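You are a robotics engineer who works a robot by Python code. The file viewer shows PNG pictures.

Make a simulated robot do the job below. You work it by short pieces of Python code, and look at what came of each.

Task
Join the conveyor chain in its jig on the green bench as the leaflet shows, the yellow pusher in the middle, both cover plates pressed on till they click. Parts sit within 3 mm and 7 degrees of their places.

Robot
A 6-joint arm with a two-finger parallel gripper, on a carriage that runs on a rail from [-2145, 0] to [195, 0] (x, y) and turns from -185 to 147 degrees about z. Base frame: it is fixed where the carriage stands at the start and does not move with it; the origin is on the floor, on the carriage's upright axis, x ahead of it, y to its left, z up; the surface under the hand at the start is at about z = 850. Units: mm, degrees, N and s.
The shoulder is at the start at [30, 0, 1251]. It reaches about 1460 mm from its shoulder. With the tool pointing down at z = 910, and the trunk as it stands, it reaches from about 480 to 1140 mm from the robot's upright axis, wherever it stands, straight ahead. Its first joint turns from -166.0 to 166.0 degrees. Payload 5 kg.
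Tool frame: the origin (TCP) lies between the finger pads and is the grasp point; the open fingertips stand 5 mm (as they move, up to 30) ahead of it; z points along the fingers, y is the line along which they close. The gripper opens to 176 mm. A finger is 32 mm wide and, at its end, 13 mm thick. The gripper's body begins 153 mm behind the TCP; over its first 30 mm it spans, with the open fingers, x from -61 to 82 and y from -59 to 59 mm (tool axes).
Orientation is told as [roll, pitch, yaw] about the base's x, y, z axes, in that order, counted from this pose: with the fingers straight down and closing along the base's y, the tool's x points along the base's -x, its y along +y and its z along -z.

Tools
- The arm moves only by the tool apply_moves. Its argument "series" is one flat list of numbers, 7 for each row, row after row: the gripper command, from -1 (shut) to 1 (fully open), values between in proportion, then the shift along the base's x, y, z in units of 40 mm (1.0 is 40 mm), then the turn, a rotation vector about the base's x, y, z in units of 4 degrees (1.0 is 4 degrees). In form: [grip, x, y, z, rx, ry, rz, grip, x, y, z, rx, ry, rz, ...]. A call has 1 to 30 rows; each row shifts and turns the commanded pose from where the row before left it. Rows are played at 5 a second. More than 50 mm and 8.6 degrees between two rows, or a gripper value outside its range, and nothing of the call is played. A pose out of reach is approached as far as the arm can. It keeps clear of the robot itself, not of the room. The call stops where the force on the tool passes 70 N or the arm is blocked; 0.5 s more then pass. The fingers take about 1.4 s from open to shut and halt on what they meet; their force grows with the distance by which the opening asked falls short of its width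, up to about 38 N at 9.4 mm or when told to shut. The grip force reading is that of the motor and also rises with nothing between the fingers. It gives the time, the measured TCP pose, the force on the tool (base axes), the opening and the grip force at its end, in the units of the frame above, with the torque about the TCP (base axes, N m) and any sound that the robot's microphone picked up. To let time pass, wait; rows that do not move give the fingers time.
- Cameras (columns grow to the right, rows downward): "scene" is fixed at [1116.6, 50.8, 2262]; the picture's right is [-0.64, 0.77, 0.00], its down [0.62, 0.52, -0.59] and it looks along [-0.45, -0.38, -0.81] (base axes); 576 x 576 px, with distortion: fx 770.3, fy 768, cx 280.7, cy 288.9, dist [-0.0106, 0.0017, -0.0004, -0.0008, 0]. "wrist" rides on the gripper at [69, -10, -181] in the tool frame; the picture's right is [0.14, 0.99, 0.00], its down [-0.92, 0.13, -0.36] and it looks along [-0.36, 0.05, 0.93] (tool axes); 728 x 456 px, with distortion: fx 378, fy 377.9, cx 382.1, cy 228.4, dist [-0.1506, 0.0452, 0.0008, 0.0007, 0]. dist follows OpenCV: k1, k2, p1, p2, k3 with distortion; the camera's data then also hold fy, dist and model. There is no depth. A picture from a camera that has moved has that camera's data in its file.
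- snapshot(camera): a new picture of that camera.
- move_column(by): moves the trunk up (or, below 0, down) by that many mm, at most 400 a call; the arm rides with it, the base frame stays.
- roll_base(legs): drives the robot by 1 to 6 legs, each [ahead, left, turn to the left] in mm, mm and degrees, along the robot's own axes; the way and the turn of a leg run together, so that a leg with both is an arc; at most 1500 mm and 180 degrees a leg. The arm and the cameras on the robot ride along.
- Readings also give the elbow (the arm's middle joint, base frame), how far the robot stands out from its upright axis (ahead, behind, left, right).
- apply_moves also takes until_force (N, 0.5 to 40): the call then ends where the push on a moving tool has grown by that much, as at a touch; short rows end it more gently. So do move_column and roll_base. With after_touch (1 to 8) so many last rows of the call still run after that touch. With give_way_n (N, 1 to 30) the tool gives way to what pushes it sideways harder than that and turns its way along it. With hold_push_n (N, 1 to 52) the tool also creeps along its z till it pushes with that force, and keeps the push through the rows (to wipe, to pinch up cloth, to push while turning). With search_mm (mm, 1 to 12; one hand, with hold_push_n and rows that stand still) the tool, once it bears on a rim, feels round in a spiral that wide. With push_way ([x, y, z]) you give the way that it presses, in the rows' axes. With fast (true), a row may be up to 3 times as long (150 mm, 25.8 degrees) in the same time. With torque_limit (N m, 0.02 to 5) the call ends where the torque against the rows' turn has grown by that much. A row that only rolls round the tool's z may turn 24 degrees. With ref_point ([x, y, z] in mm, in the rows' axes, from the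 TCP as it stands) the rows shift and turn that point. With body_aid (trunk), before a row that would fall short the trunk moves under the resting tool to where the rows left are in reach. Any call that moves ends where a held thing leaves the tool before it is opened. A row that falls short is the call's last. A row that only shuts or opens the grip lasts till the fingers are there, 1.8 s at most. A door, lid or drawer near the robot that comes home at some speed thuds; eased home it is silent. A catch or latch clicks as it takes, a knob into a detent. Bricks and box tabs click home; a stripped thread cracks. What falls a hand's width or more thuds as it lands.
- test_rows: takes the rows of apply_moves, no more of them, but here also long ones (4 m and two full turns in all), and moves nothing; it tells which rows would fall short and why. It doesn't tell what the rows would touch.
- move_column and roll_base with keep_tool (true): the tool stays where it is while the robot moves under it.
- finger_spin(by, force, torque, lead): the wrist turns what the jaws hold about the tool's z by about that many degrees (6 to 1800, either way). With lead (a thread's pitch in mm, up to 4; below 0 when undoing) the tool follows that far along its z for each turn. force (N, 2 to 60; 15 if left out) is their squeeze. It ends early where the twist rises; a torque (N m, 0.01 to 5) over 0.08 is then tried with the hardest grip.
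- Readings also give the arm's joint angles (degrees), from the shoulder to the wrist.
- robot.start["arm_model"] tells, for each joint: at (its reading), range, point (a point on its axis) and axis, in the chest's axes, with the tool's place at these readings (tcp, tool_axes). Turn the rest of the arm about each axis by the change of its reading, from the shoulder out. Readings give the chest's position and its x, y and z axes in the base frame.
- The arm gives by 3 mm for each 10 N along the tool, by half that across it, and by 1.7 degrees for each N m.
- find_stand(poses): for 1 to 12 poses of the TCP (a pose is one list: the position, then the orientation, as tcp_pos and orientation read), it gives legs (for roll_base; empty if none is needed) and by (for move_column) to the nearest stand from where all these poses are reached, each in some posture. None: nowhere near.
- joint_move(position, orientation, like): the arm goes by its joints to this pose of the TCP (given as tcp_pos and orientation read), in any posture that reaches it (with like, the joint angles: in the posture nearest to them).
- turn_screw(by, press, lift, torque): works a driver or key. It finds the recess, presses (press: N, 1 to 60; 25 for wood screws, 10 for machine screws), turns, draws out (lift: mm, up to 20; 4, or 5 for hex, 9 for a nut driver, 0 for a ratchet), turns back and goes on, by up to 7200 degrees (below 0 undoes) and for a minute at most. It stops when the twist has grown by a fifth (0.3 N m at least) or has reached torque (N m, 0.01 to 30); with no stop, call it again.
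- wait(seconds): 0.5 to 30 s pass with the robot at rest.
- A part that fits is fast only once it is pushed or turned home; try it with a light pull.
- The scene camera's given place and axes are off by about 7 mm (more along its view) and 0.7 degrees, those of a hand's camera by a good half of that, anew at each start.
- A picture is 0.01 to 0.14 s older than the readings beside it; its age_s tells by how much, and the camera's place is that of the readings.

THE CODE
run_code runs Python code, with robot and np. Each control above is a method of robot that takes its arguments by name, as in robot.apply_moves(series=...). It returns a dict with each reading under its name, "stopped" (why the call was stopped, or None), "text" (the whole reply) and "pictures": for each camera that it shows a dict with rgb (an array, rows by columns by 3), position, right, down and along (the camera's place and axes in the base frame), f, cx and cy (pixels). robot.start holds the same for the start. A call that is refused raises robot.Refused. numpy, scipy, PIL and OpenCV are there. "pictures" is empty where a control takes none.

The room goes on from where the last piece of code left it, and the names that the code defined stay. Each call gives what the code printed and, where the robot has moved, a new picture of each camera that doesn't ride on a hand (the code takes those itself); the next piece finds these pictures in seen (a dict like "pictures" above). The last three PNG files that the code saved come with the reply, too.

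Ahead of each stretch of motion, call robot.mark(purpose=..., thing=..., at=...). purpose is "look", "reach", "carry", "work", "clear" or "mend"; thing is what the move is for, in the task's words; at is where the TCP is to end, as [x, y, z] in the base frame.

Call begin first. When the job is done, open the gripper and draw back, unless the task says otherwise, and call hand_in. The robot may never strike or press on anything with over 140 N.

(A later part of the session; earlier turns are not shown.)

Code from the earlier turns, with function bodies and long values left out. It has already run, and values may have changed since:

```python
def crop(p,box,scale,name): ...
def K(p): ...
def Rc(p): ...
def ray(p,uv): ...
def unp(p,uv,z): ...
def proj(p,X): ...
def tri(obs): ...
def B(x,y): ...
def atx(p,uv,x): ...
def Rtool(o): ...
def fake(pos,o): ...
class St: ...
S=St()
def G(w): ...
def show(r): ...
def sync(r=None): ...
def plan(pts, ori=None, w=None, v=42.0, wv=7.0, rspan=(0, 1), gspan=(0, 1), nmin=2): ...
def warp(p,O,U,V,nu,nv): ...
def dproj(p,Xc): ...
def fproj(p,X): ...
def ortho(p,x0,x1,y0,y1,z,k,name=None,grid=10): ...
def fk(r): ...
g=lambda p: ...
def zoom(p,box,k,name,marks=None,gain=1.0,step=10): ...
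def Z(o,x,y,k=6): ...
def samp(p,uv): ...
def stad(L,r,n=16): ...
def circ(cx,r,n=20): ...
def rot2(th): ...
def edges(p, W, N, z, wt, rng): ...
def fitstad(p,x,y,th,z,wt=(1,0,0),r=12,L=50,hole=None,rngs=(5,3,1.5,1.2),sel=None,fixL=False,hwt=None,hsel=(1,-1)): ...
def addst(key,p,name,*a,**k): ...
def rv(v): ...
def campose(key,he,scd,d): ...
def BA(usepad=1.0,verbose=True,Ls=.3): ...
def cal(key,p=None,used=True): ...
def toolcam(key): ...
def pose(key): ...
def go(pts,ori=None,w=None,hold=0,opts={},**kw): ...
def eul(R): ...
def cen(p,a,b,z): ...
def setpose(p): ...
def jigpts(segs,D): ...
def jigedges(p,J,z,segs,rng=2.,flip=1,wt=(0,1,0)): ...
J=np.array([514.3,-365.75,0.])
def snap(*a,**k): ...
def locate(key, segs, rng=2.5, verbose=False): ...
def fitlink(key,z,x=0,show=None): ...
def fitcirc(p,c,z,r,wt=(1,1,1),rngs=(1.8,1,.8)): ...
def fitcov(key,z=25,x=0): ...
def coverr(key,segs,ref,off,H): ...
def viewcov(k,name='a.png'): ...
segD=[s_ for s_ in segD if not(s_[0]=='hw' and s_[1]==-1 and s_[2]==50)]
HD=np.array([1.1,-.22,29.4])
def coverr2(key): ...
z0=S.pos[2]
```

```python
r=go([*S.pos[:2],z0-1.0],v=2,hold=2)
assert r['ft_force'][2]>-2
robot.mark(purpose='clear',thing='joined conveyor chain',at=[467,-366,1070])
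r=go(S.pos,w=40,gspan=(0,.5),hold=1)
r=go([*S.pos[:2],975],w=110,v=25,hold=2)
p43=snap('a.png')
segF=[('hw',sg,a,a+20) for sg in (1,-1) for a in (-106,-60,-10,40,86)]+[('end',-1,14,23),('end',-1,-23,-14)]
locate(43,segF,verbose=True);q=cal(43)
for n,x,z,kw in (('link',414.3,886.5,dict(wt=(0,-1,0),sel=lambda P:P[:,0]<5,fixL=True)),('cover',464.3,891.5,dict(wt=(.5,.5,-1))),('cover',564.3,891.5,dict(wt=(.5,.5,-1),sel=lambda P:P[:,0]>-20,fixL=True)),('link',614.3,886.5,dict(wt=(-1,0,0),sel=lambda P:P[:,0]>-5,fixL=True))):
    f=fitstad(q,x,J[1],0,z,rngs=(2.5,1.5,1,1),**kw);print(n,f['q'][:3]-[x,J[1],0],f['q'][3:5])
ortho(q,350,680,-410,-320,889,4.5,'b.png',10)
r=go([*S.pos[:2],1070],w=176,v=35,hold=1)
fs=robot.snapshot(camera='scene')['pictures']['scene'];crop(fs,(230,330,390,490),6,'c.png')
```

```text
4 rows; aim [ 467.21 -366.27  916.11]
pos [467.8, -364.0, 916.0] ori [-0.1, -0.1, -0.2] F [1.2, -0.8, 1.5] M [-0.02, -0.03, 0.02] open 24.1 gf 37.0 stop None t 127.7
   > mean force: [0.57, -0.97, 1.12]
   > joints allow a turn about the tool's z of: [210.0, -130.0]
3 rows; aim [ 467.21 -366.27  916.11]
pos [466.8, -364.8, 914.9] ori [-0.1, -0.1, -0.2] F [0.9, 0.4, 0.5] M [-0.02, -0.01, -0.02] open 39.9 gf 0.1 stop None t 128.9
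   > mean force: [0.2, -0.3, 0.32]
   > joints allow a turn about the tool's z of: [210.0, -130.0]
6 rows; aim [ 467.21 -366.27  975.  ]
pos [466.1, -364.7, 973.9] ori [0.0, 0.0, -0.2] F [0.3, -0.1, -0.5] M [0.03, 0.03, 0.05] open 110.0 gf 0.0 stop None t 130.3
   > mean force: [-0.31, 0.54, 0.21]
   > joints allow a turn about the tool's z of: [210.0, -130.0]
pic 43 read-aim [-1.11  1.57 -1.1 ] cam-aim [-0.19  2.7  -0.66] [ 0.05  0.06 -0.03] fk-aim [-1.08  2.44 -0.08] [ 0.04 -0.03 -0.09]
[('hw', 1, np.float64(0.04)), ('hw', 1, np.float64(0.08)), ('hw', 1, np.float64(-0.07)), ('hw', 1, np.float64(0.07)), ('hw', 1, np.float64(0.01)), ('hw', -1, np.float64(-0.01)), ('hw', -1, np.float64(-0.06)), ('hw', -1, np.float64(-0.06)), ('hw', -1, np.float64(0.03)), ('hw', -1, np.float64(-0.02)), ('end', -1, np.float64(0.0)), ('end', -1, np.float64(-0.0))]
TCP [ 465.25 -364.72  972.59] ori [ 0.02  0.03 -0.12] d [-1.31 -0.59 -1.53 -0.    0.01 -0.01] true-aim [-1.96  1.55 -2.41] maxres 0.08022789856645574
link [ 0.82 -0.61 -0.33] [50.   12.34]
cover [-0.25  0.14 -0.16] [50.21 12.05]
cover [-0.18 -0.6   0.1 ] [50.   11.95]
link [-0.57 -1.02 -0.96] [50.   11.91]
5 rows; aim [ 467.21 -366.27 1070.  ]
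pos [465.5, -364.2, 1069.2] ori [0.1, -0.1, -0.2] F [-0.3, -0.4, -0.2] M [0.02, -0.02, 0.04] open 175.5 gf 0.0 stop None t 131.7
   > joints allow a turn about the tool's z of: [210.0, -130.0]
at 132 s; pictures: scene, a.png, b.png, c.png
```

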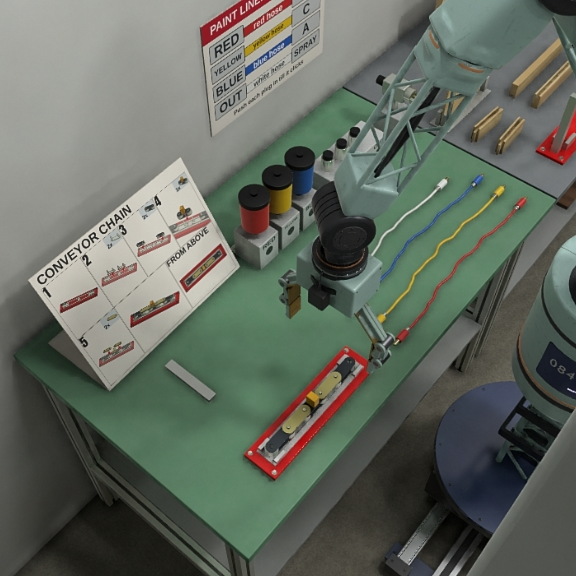

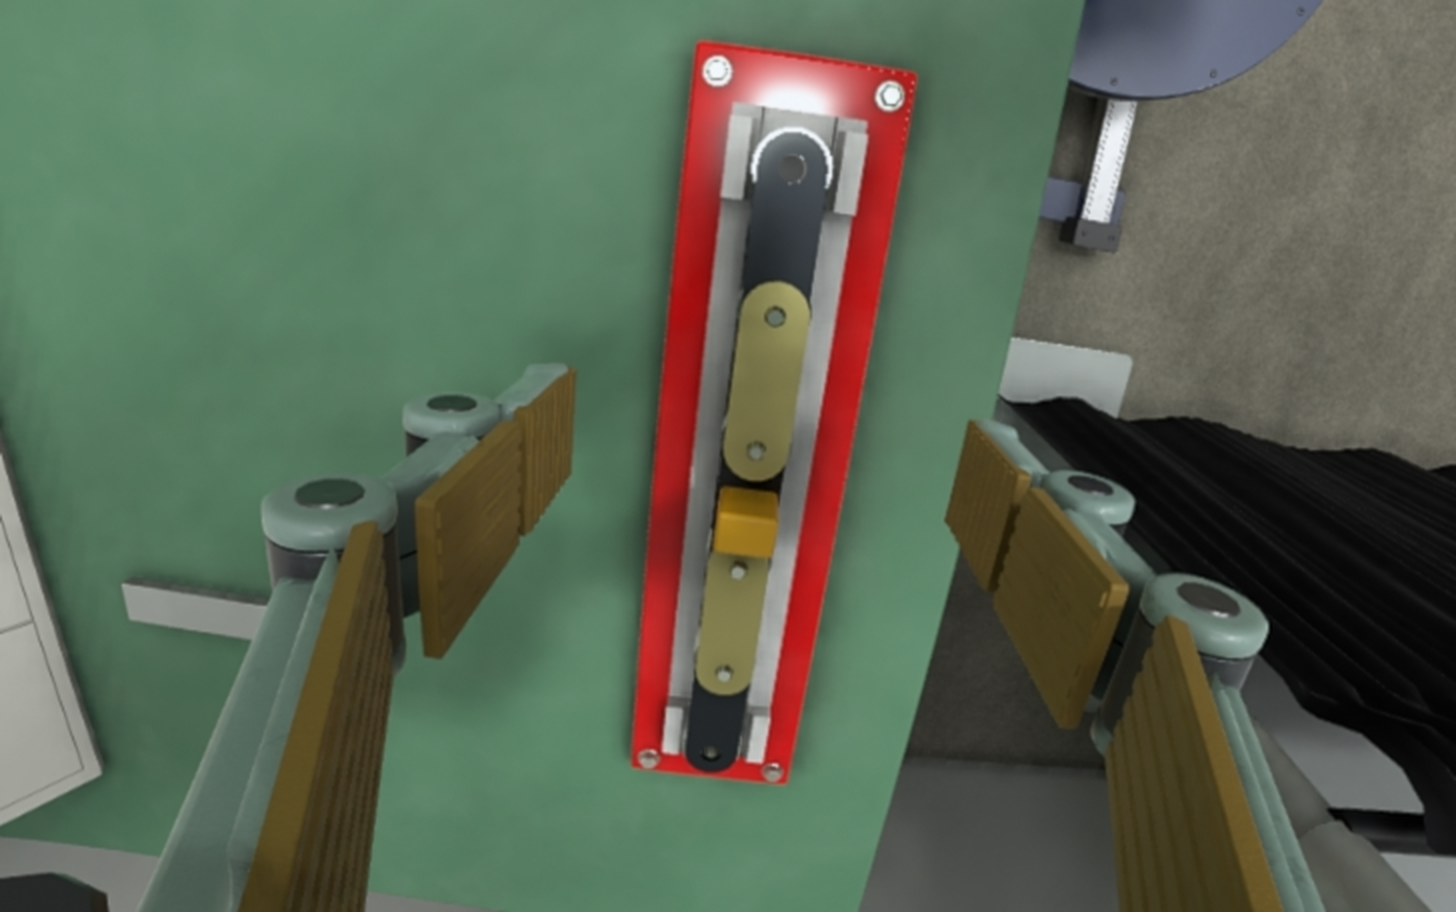

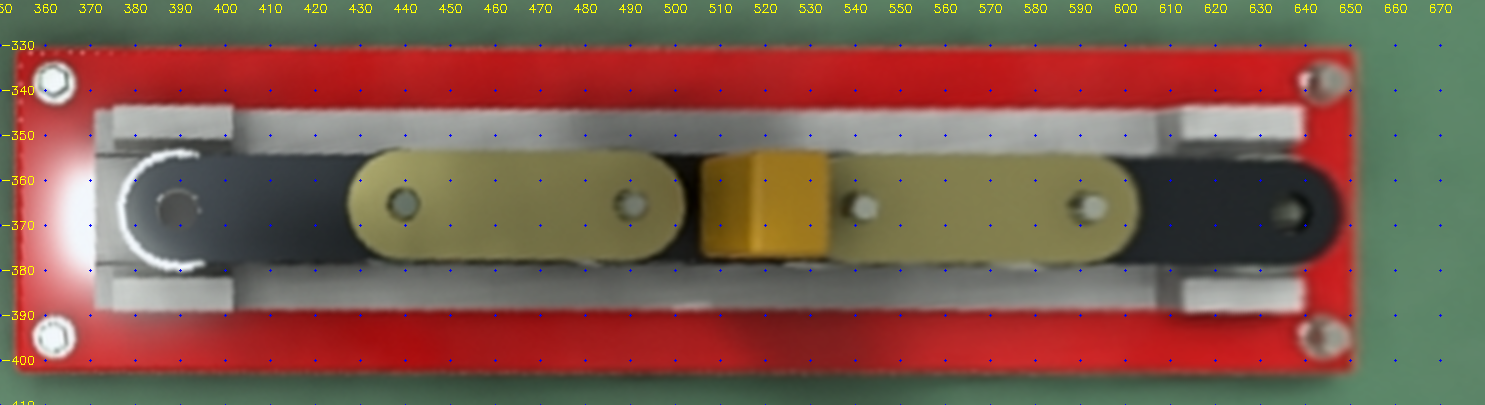

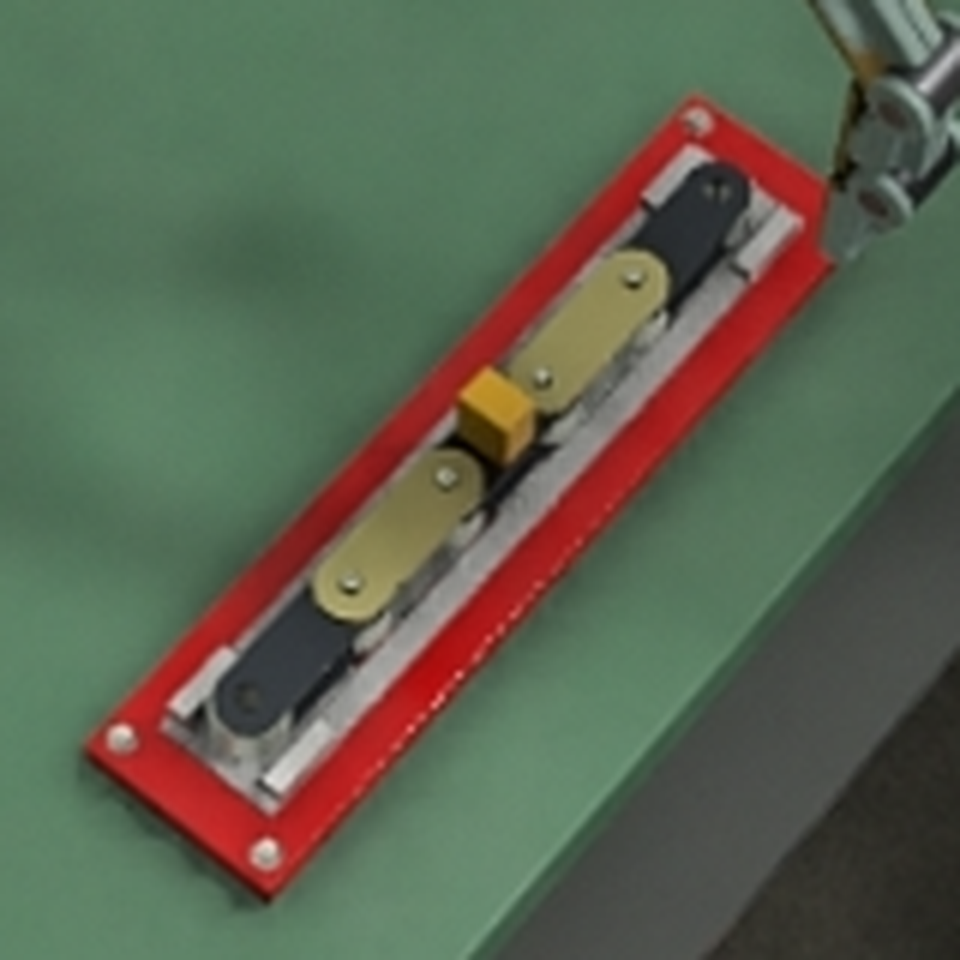

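Request:
hand_in()

```text
Handed in.
```

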